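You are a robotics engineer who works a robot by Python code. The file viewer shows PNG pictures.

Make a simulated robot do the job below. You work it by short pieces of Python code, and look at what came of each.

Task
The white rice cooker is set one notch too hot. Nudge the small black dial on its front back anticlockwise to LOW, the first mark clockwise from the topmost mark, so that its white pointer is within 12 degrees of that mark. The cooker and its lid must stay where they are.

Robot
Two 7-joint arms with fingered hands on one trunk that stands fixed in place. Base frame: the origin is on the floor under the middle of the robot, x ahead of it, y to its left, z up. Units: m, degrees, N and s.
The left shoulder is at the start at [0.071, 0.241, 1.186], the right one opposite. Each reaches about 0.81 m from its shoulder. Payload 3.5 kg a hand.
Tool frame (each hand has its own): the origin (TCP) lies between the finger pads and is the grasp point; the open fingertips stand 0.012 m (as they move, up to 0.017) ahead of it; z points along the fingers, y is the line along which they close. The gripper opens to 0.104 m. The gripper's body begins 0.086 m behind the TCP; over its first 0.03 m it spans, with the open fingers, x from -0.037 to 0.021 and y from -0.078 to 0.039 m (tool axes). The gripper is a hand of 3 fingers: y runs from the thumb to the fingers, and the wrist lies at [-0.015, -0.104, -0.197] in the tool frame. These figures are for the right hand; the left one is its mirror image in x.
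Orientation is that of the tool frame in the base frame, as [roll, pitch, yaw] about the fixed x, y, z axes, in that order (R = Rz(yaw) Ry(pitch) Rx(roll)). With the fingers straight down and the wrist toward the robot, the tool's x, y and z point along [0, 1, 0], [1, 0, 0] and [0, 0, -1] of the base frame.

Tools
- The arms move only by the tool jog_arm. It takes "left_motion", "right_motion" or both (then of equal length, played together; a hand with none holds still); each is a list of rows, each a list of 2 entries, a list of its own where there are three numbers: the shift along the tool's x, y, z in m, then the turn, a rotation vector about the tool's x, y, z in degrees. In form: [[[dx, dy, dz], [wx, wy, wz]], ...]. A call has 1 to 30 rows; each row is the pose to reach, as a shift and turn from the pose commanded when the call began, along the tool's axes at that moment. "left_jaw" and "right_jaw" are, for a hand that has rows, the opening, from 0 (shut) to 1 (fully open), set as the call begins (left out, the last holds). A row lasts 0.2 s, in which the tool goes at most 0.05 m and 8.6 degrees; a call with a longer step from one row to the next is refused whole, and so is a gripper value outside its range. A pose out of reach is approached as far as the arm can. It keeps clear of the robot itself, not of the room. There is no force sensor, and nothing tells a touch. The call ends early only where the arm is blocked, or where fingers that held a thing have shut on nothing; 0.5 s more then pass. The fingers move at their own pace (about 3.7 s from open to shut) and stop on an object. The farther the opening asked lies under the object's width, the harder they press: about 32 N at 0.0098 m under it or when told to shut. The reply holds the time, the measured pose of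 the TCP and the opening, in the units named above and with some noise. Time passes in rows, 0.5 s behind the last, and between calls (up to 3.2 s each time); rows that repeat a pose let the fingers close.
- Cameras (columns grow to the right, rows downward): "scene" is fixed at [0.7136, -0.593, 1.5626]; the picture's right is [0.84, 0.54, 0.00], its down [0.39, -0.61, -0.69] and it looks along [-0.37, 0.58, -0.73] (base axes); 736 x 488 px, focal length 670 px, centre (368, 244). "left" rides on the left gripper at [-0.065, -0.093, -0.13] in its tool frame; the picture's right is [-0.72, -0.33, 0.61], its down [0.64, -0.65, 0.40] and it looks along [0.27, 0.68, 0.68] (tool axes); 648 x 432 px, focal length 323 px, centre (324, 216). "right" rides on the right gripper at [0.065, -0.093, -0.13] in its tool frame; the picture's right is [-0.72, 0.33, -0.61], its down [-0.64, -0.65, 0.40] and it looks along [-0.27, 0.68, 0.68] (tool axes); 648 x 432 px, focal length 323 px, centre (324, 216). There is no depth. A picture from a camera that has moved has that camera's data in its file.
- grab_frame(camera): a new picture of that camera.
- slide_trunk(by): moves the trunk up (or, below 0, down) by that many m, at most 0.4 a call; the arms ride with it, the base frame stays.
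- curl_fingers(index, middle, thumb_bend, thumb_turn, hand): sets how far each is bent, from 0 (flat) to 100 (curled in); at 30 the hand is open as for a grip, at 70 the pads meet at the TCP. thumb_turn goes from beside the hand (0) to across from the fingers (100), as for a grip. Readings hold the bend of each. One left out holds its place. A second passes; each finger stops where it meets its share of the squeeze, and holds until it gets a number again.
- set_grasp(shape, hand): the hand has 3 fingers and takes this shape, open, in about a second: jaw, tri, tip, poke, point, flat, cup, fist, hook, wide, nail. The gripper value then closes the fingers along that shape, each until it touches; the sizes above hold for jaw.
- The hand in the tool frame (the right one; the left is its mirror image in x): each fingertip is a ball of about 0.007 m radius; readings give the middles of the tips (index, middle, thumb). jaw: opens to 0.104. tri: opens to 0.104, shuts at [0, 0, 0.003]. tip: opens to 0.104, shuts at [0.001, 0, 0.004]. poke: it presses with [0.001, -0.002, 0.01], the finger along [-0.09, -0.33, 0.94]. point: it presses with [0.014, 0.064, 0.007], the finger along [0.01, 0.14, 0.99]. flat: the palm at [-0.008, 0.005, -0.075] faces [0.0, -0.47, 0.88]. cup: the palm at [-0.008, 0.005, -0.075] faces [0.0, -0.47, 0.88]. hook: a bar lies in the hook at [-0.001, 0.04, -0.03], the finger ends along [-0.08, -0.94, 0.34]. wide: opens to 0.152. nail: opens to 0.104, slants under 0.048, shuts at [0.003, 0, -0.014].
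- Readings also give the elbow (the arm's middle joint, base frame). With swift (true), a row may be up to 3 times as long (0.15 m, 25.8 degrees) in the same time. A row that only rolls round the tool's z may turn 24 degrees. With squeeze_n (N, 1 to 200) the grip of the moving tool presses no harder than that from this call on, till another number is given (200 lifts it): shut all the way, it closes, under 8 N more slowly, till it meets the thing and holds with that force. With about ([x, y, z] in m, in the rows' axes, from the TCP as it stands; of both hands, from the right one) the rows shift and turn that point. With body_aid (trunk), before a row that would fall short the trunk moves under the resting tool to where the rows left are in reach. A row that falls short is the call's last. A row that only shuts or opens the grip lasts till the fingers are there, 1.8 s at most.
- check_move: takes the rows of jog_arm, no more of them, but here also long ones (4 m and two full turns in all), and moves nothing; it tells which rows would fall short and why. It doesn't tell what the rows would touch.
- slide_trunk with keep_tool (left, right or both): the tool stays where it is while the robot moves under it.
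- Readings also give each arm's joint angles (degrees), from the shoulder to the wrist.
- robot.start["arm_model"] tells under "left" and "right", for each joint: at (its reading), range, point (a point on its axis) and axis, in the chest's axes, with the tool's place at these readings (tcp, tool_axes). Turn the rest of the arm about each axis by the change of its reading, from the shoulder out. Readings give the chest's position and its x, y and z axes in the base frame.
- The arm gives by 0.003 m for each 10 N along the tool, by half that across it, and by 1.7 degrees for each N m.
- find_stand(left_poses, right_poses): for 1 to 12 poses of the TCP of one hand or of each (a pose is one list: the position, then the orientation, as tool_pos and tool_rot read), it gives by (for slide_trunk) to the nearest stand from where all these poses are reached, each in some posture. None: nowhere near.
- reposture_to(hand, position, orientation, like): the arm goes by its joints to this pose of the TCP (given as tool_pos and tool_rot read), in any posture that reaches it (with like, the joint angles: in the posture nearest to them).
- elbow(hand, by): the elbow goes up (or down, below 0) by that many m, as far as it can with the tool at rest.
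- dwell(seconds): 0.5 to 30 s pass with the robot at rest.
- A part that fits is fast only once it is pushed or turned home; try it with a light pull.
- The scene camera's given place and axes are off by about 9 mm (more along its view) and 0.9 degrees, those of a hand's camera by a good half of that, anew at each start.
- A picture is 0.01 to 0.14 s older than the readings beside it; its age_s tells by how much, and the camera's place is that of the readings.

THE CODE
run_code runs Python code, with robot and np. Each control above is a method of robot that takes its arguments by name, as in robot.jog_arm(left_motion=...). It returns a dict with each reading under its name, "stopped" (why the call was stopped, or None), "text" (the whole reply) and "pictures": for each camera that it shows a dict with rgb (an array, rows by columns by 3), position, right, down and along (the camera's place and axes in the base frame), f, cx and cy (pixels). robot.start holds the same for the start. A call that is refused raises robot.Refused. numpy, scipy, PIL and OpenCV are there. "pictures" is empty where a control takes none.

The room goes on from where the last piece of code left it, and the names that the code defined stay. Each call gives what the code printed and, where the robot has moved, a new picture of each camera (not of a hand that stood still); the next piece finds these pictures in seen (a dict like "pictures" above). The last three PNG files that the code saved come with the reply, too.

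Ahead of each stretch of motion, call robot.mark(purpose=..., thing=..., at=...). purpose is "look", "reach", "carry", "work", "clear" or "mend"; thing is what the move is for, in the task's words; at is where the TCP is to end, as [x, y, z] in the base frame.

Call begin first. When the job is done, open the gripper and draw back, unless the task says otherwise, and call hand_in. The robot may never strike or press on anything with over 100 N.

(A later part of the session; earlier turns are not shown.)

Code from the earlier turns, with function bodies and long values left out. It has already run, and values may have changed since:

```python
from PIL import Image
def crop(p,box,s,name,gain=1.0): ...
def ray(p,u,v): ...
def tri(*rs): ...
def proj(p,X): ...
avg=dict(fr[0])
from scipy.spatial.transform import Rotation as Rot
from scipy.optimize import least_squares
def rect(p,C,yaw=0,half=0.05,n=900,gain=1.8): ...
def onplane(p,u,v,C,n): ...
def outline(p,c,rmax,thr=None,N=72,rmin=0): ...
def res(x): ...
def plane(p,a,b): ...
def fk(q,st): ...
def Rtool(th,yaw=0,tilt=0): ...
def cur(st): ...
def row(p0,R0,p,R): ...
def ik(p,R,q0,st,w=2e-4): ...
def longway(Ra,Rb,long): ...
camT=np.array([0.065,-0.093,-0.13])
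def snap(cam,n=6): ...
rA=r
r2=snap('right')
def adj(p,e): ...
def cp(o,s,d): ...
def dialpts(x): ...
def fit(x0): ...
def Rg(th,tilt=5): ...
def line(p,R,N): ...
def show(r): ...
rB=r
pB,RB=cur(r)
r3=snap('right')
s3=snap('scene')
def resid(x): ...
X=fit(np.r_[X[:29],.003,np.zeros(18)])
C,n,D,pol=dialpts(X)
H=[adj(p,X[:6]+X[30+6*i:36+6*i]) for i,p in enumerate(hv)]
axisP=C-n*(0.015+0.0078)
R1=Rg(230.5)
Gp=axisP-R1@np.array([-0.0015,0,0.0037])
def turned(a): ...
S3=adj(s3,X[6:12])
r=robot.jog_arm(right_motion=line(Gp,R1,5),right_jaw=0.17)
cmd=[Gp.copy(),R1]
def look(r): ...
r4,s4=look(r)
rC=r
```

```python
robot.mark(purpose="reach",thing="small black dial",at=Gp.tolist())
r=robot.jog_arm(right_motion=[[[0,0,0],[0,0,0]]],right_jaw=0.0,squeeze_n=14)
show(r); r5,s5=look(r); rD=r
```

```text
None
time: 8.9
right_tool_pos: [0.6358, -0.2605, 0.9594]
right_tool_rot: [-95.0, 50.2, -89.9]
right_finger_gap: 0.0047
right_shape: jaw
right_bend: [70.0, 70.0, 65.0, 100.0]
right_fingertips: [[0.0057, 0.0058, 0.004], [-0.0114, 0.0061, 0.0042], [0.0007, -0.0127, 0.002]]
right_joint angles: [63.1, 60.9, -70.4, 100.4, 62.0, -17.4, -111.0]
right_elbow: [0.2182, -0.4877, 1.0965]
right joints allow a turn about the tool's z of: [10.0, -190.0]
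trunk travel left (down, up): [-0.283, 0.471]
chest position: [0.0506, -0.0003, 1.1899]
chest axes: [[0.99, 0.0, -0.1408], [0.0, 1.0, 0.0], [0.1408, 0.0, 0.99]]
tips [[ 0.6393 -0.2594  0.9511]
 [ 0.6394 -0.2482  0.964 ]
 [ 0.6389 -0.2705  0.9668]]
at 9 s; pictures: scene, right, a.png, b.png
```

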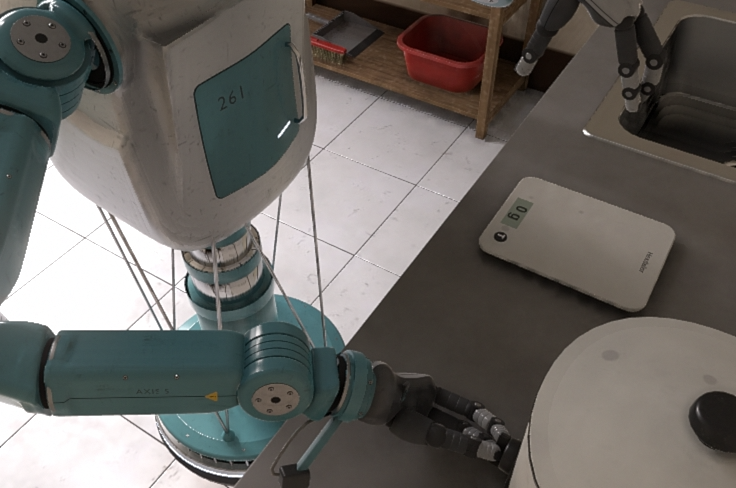

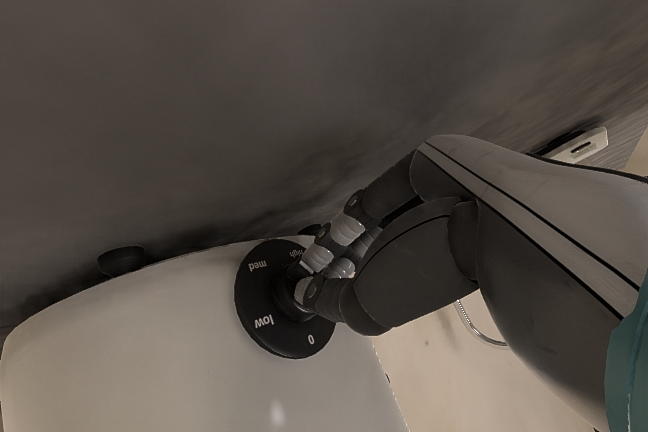

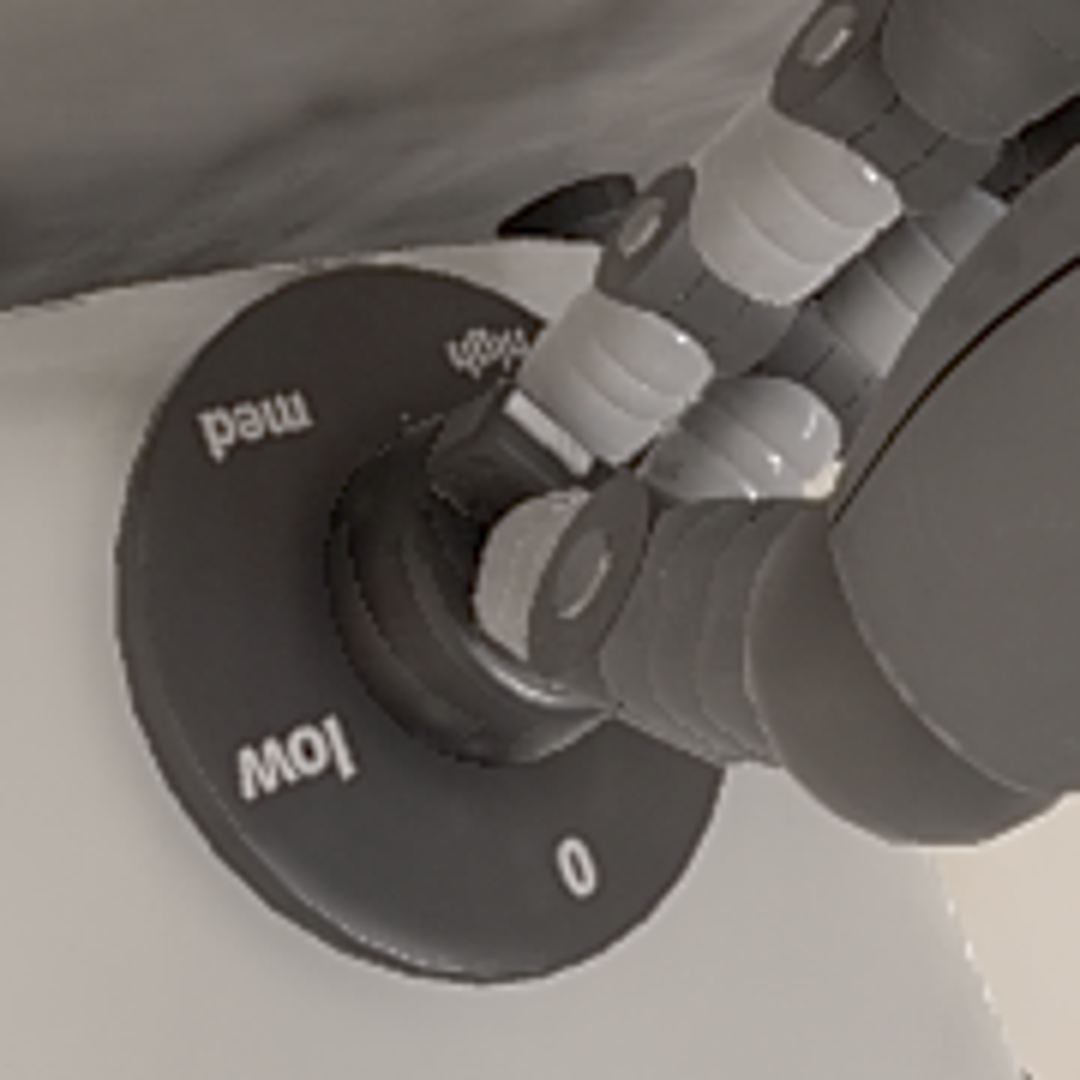

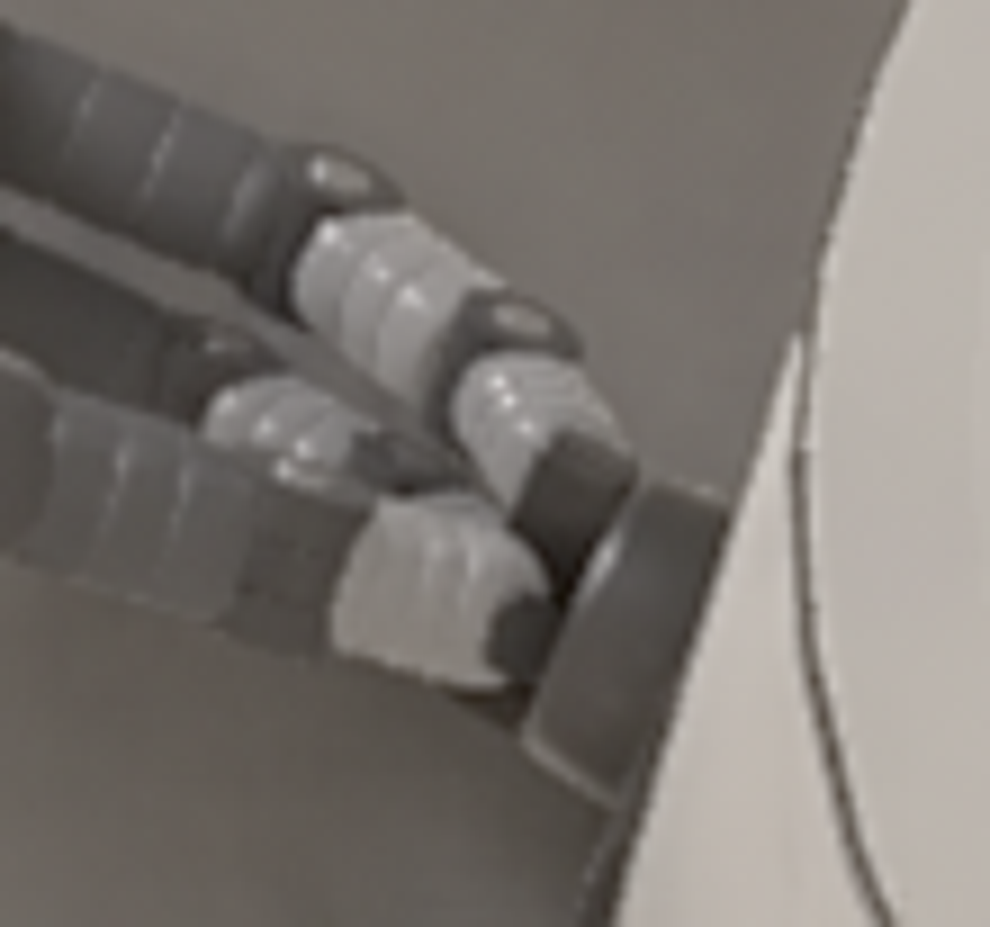

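```python
ob5=cp((215,195),6,dict(zero=(576,868),low=(296,760),med=(255,425),high=(492,350),ptr=(549,436)))
def incam(p,ob):
    q=adj(p,X[:6])
    s=least_squares(lambda t:np.concatenate([proj(q,D[k]+t)-uv for k,uv in ob.items()]),np.zeros(3),x_scale=1e-3); return s.x,s.fun
t,f=incam(r5,ob5); pD,RD=cur(rD)
print(t,f,'axis in tool',RD.T@(axisP+t-pD),'cam in tool',RD.T@(r5['position']-pD))
print('via cam', RD.T@(axisP+t-r5['position'])+camT)
for rr_,pp in ((robot.start,avg),(rA,r2),(rB,r3),(rC,r4)):
    p_,R_=cur(rr_); print(R_.T@(pp['position']-p_))
nt=R1.T@n; print(nt)
```

```text
[0.0003 0.0005 0.0002] [ 0.3909 -0.2099 -0.1634  0.1214  0.0537  0.2817  0.0116 -0.1286 -0.2605
 -0.0843] axis in tool [-0.0022  0.0006  0.0036] cam in tool [ 0.0654 -0.0937 -0.1305]
via cam [-0.0025  0.0013  0.0041]
[ 0.0639 -0.0933 -0.1306]
[ 0.0656 -0.0944 -0.1297]
[ 0.0666 -0.0949 -0.1296]
[ 0.0662 -0.0937 -0.1305]
[ 0.007  -0.0956  0.9954]
at 9 s; pictures: none, as the robot has not moved
```

```python
at_=np.array([-0.0023,-0.0015,0.0037])
steps=np.array([3,6,7.5,7.5,7.5,7.5,7.5,7.5,7.5,6,3.]); ang=np.cumsum(steps)*70.5/steps.sum()
def trow(a):
    T=Rot.from_rotvec(-nt*a,degrees=True); return [(at_-T.apply(at_)).tolist(),(-nt*a).tolist()]
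rows=[trow(a) for a in ang]
def after(rw): return [cmd[0]+cmd[1]@np.array(rw[0]),cmd[1]@Rot.from_rotvec(rw[1],degrees=True).as_matrix()]
chk=robot.check_move(right_motion=rows)['text']; print(chk)
if chk.startswith('every'):
    new=after(rows[-1])
    robot.mark(purpose="work",thing="small black dial",at=new[0].tolist())
    r=robot.jog_arm(right_motion=rows); cmd=new
    show(r); r6,s6=look(r); rE=r
```

```text
every row is in reach
right fingertips at the last pose, as now bent (base frame): [[0.639, -0.27, 0.958], [0.639, -0.254, 0.952], [0.639, -0.258, 0.973]]
None
time: 11.3
right_tool_pos: [0.6361, -0.2626, 0.9597]
right_tool_rot: [-95.7, -19.9, -90.2]
right_finger_gap: 0.0038
right_shape: jaw
right_bend: [70.0, 70.0, 65.0, 100.0]
right_fingertips: [[0.0061, 0.0077, 0.0037], [-0.0101, 0.0064, 0.0049], [0.0007, -0.0127, 0.002]]
right_joint angles: [76.7, 44.8, -84.1, 105.3, 22.4, -77.6, -119.9]
right_elbow: [0.2891, -0.433, 1.1014]
right joints allow a turn about the tool's z of: [360.0, -120.0]
trunk travel left (down, up): [-0.283, 0.471]
chest position: [0.0507, -0.0006, 1.1898]
chest axes: [[0.99, 0.0, -0.141], [0.0, 1.0, 0.0002], [0.141, -0.0003, 0.99]]
tips [[ 0.639  -0.2711  0.9542]
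 [ 0.6404 -0.2555  0.9498]
 [ 0.6394 -0.259   0.9716]]
at 11 s; pictures: scene, right, a.png, b.png
```

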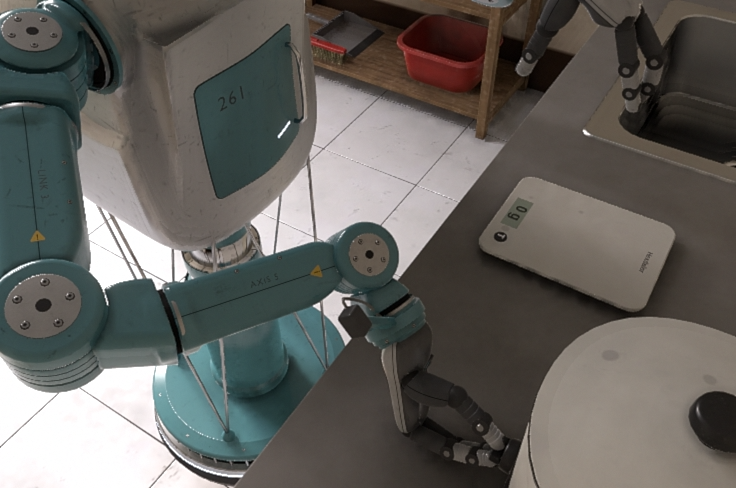

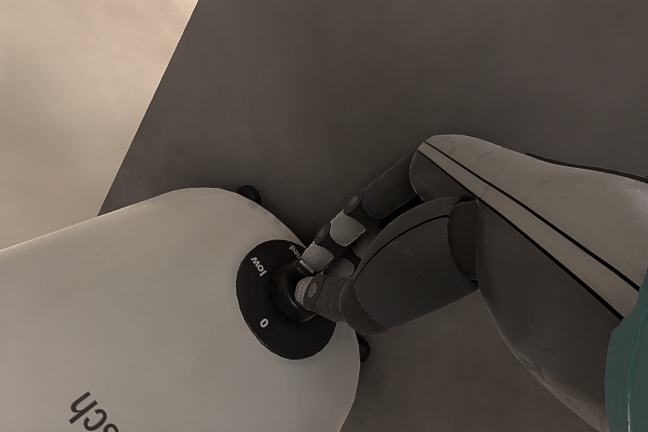

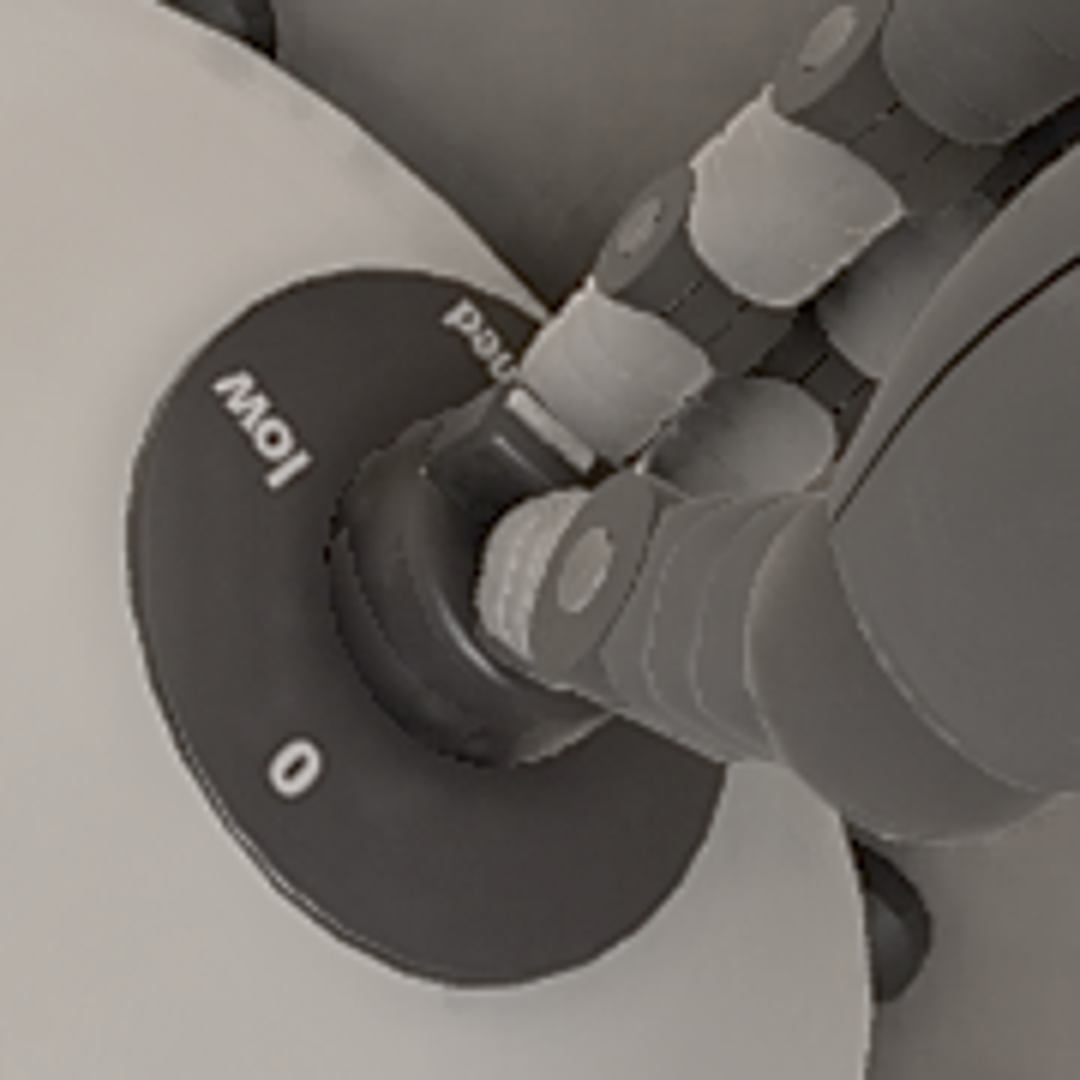

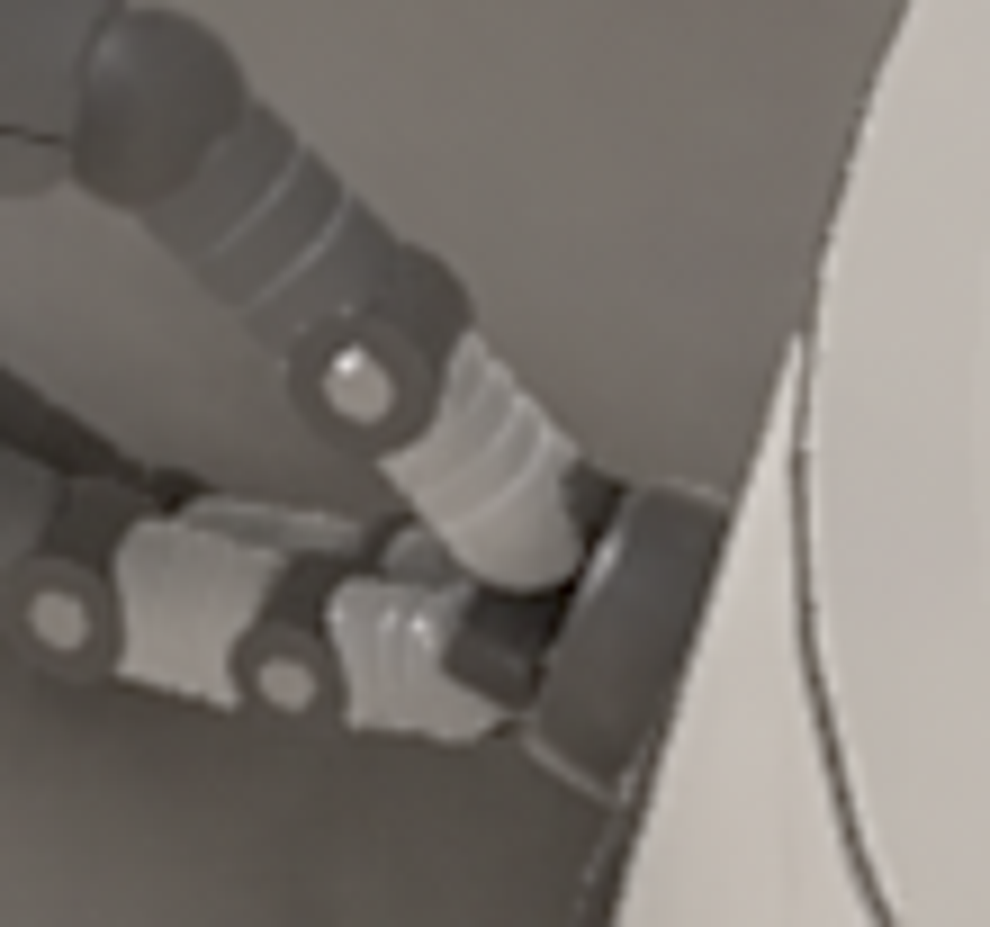

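```python
p_,R_=cmd
offs=[(0,0),(0,0),(0,0),(-.003,0),(-.012,.0005),(-.028,.005),(-.05,.016),(-.072,.03),(-.09,.043),(-.1,.05)]
rows=[row(p_,R_,p_+np.array([dx,0,dz]),R_) for dx,dz in offs]
chk=robot.check_move(right_motion=rows)['text']; print(chk)
if chk.startswith('every'):
    new=after(rows[-1])
    robot.mark(purpose="clear",thing="small black dial",at=new[0].tolist())
    r=robot.jog_arm(right_motion=rows,right_jaw=0.3); cmd=new
    show(r); r7=snap('right'); s7=snap('scene')
    q=adj(r7,X[:6]); c_=proj(q,C).round().astype(int); print(c_)
    crop(r7,(c_[0]-55,c_[1]-55,c_[0]+55,c_[1]+55),9,'a.png',1.9)
    Image.fromarray(np.hstack([rect(q,C,X[15],n=600),rect(q,C-n*X[17],X[15],n=600)])).save('b.png')
    crop(s7,(470,415,540,488),14,'c.png',2.2)
```

```text
every row is in reach
right fingertips at the last pose, as now bent (base frame): [[0.539, -0.27, 1.007], [0.54, -0.255, 1.002], [0.539, -0.258, 1.023]]
None
time: 14.8
right_tool_pos: [0.537, -0.2609, 1.0122]
right_tool_rot: [-95.7, -19.9, -90.2]
right_finger_gap: 0.0314
right_shape: jaw
right_bend: [58.0, 58.0, 59.0, 100.0]
right_fingertips: [[0.0057, 0.0231, 0.004], [-0.0104, 0.0224, 0.0044], [-0.0002, -0.0242, 0.0027]]
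right_joint angles: [77.9, 54.5, -81.7, 132.0, 25.4, -94.2, -114.8]
right_elbow: [0.2556, -0.4684, 1.1223]
right joints allow a turn about the tool's z of: [210.0, -40.0]
trunk travel left (down, up): [-0.283, 0.471]
chest position: [0.0504, -0.0003, 1.1898]
chest axes: [[0.9901, 0.0, -0.1407], [0.0, 1.0, 0.0], [0.1407, 0.0, 0.9901]]
[263 300]
at 15 s; pictures: scene, right, a.png, b.png, c.png
```

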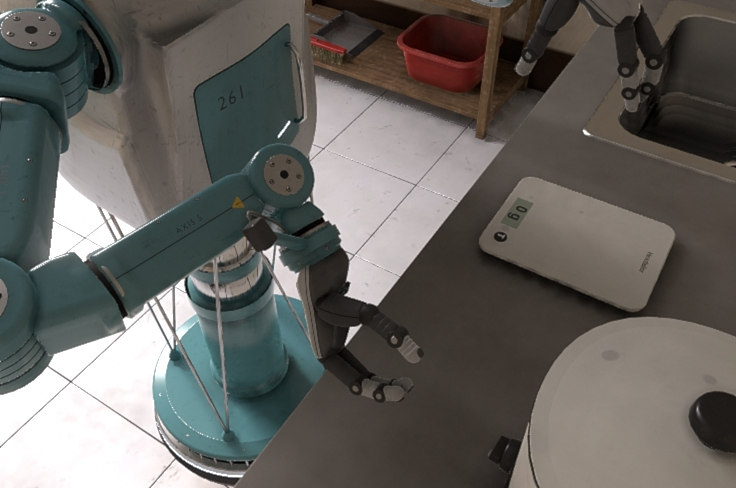

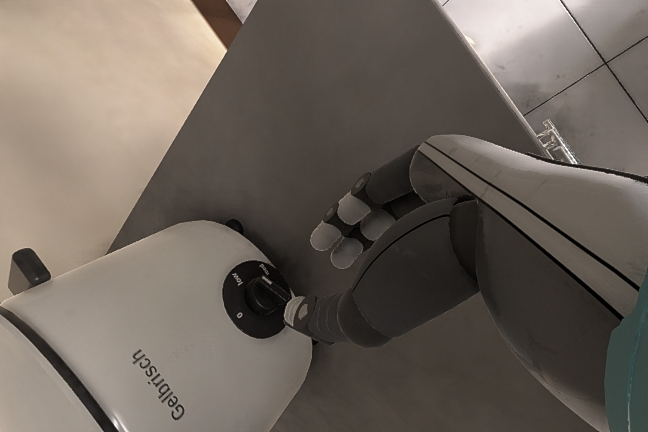

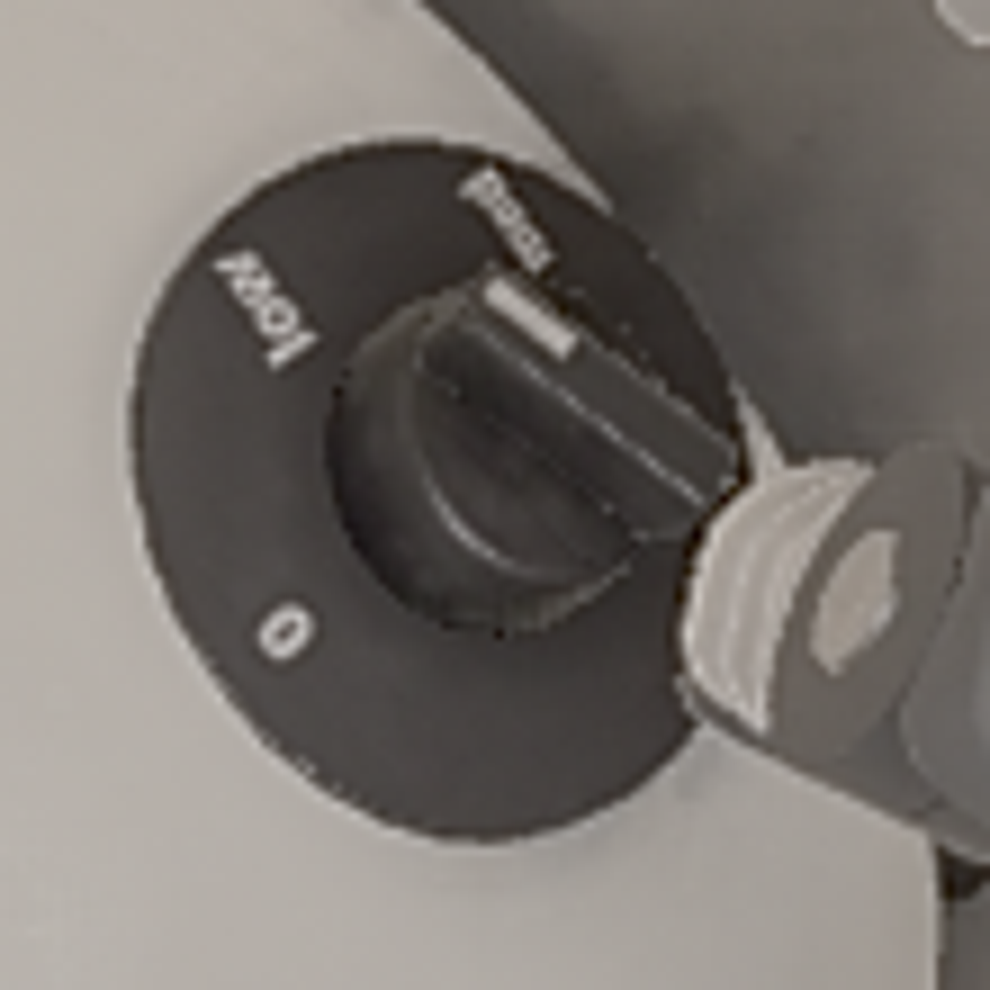

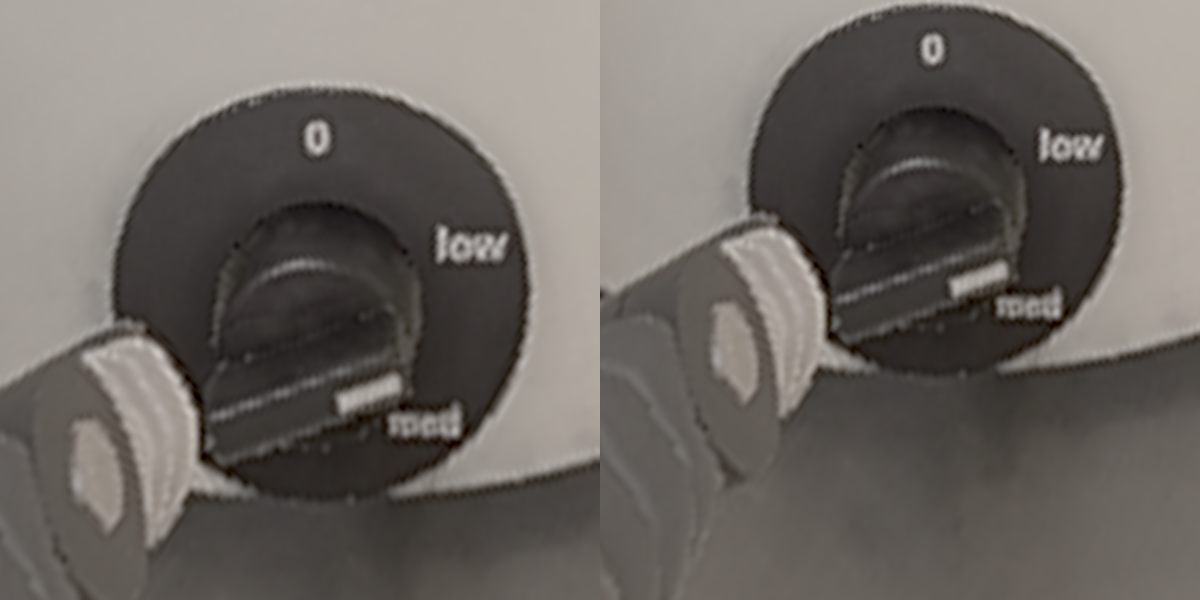

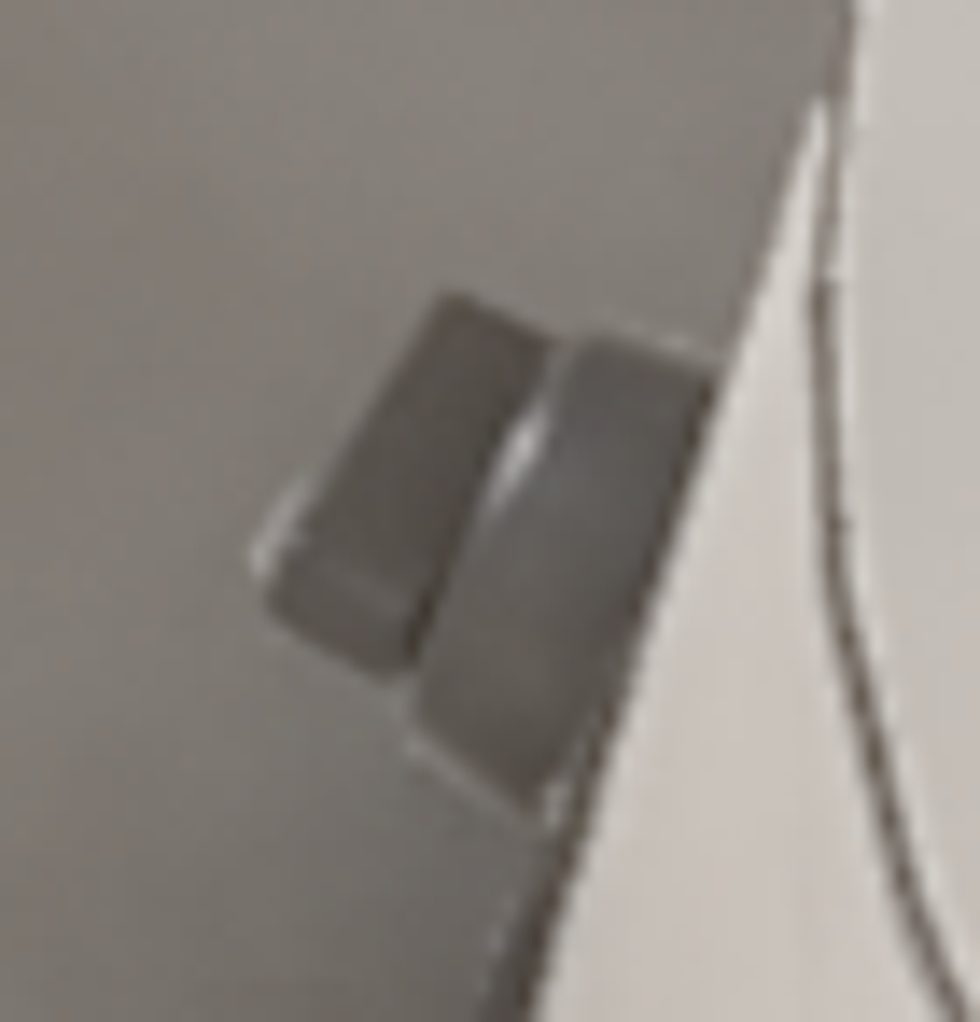

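Request:
hand_in()

```text
Handed in.
```

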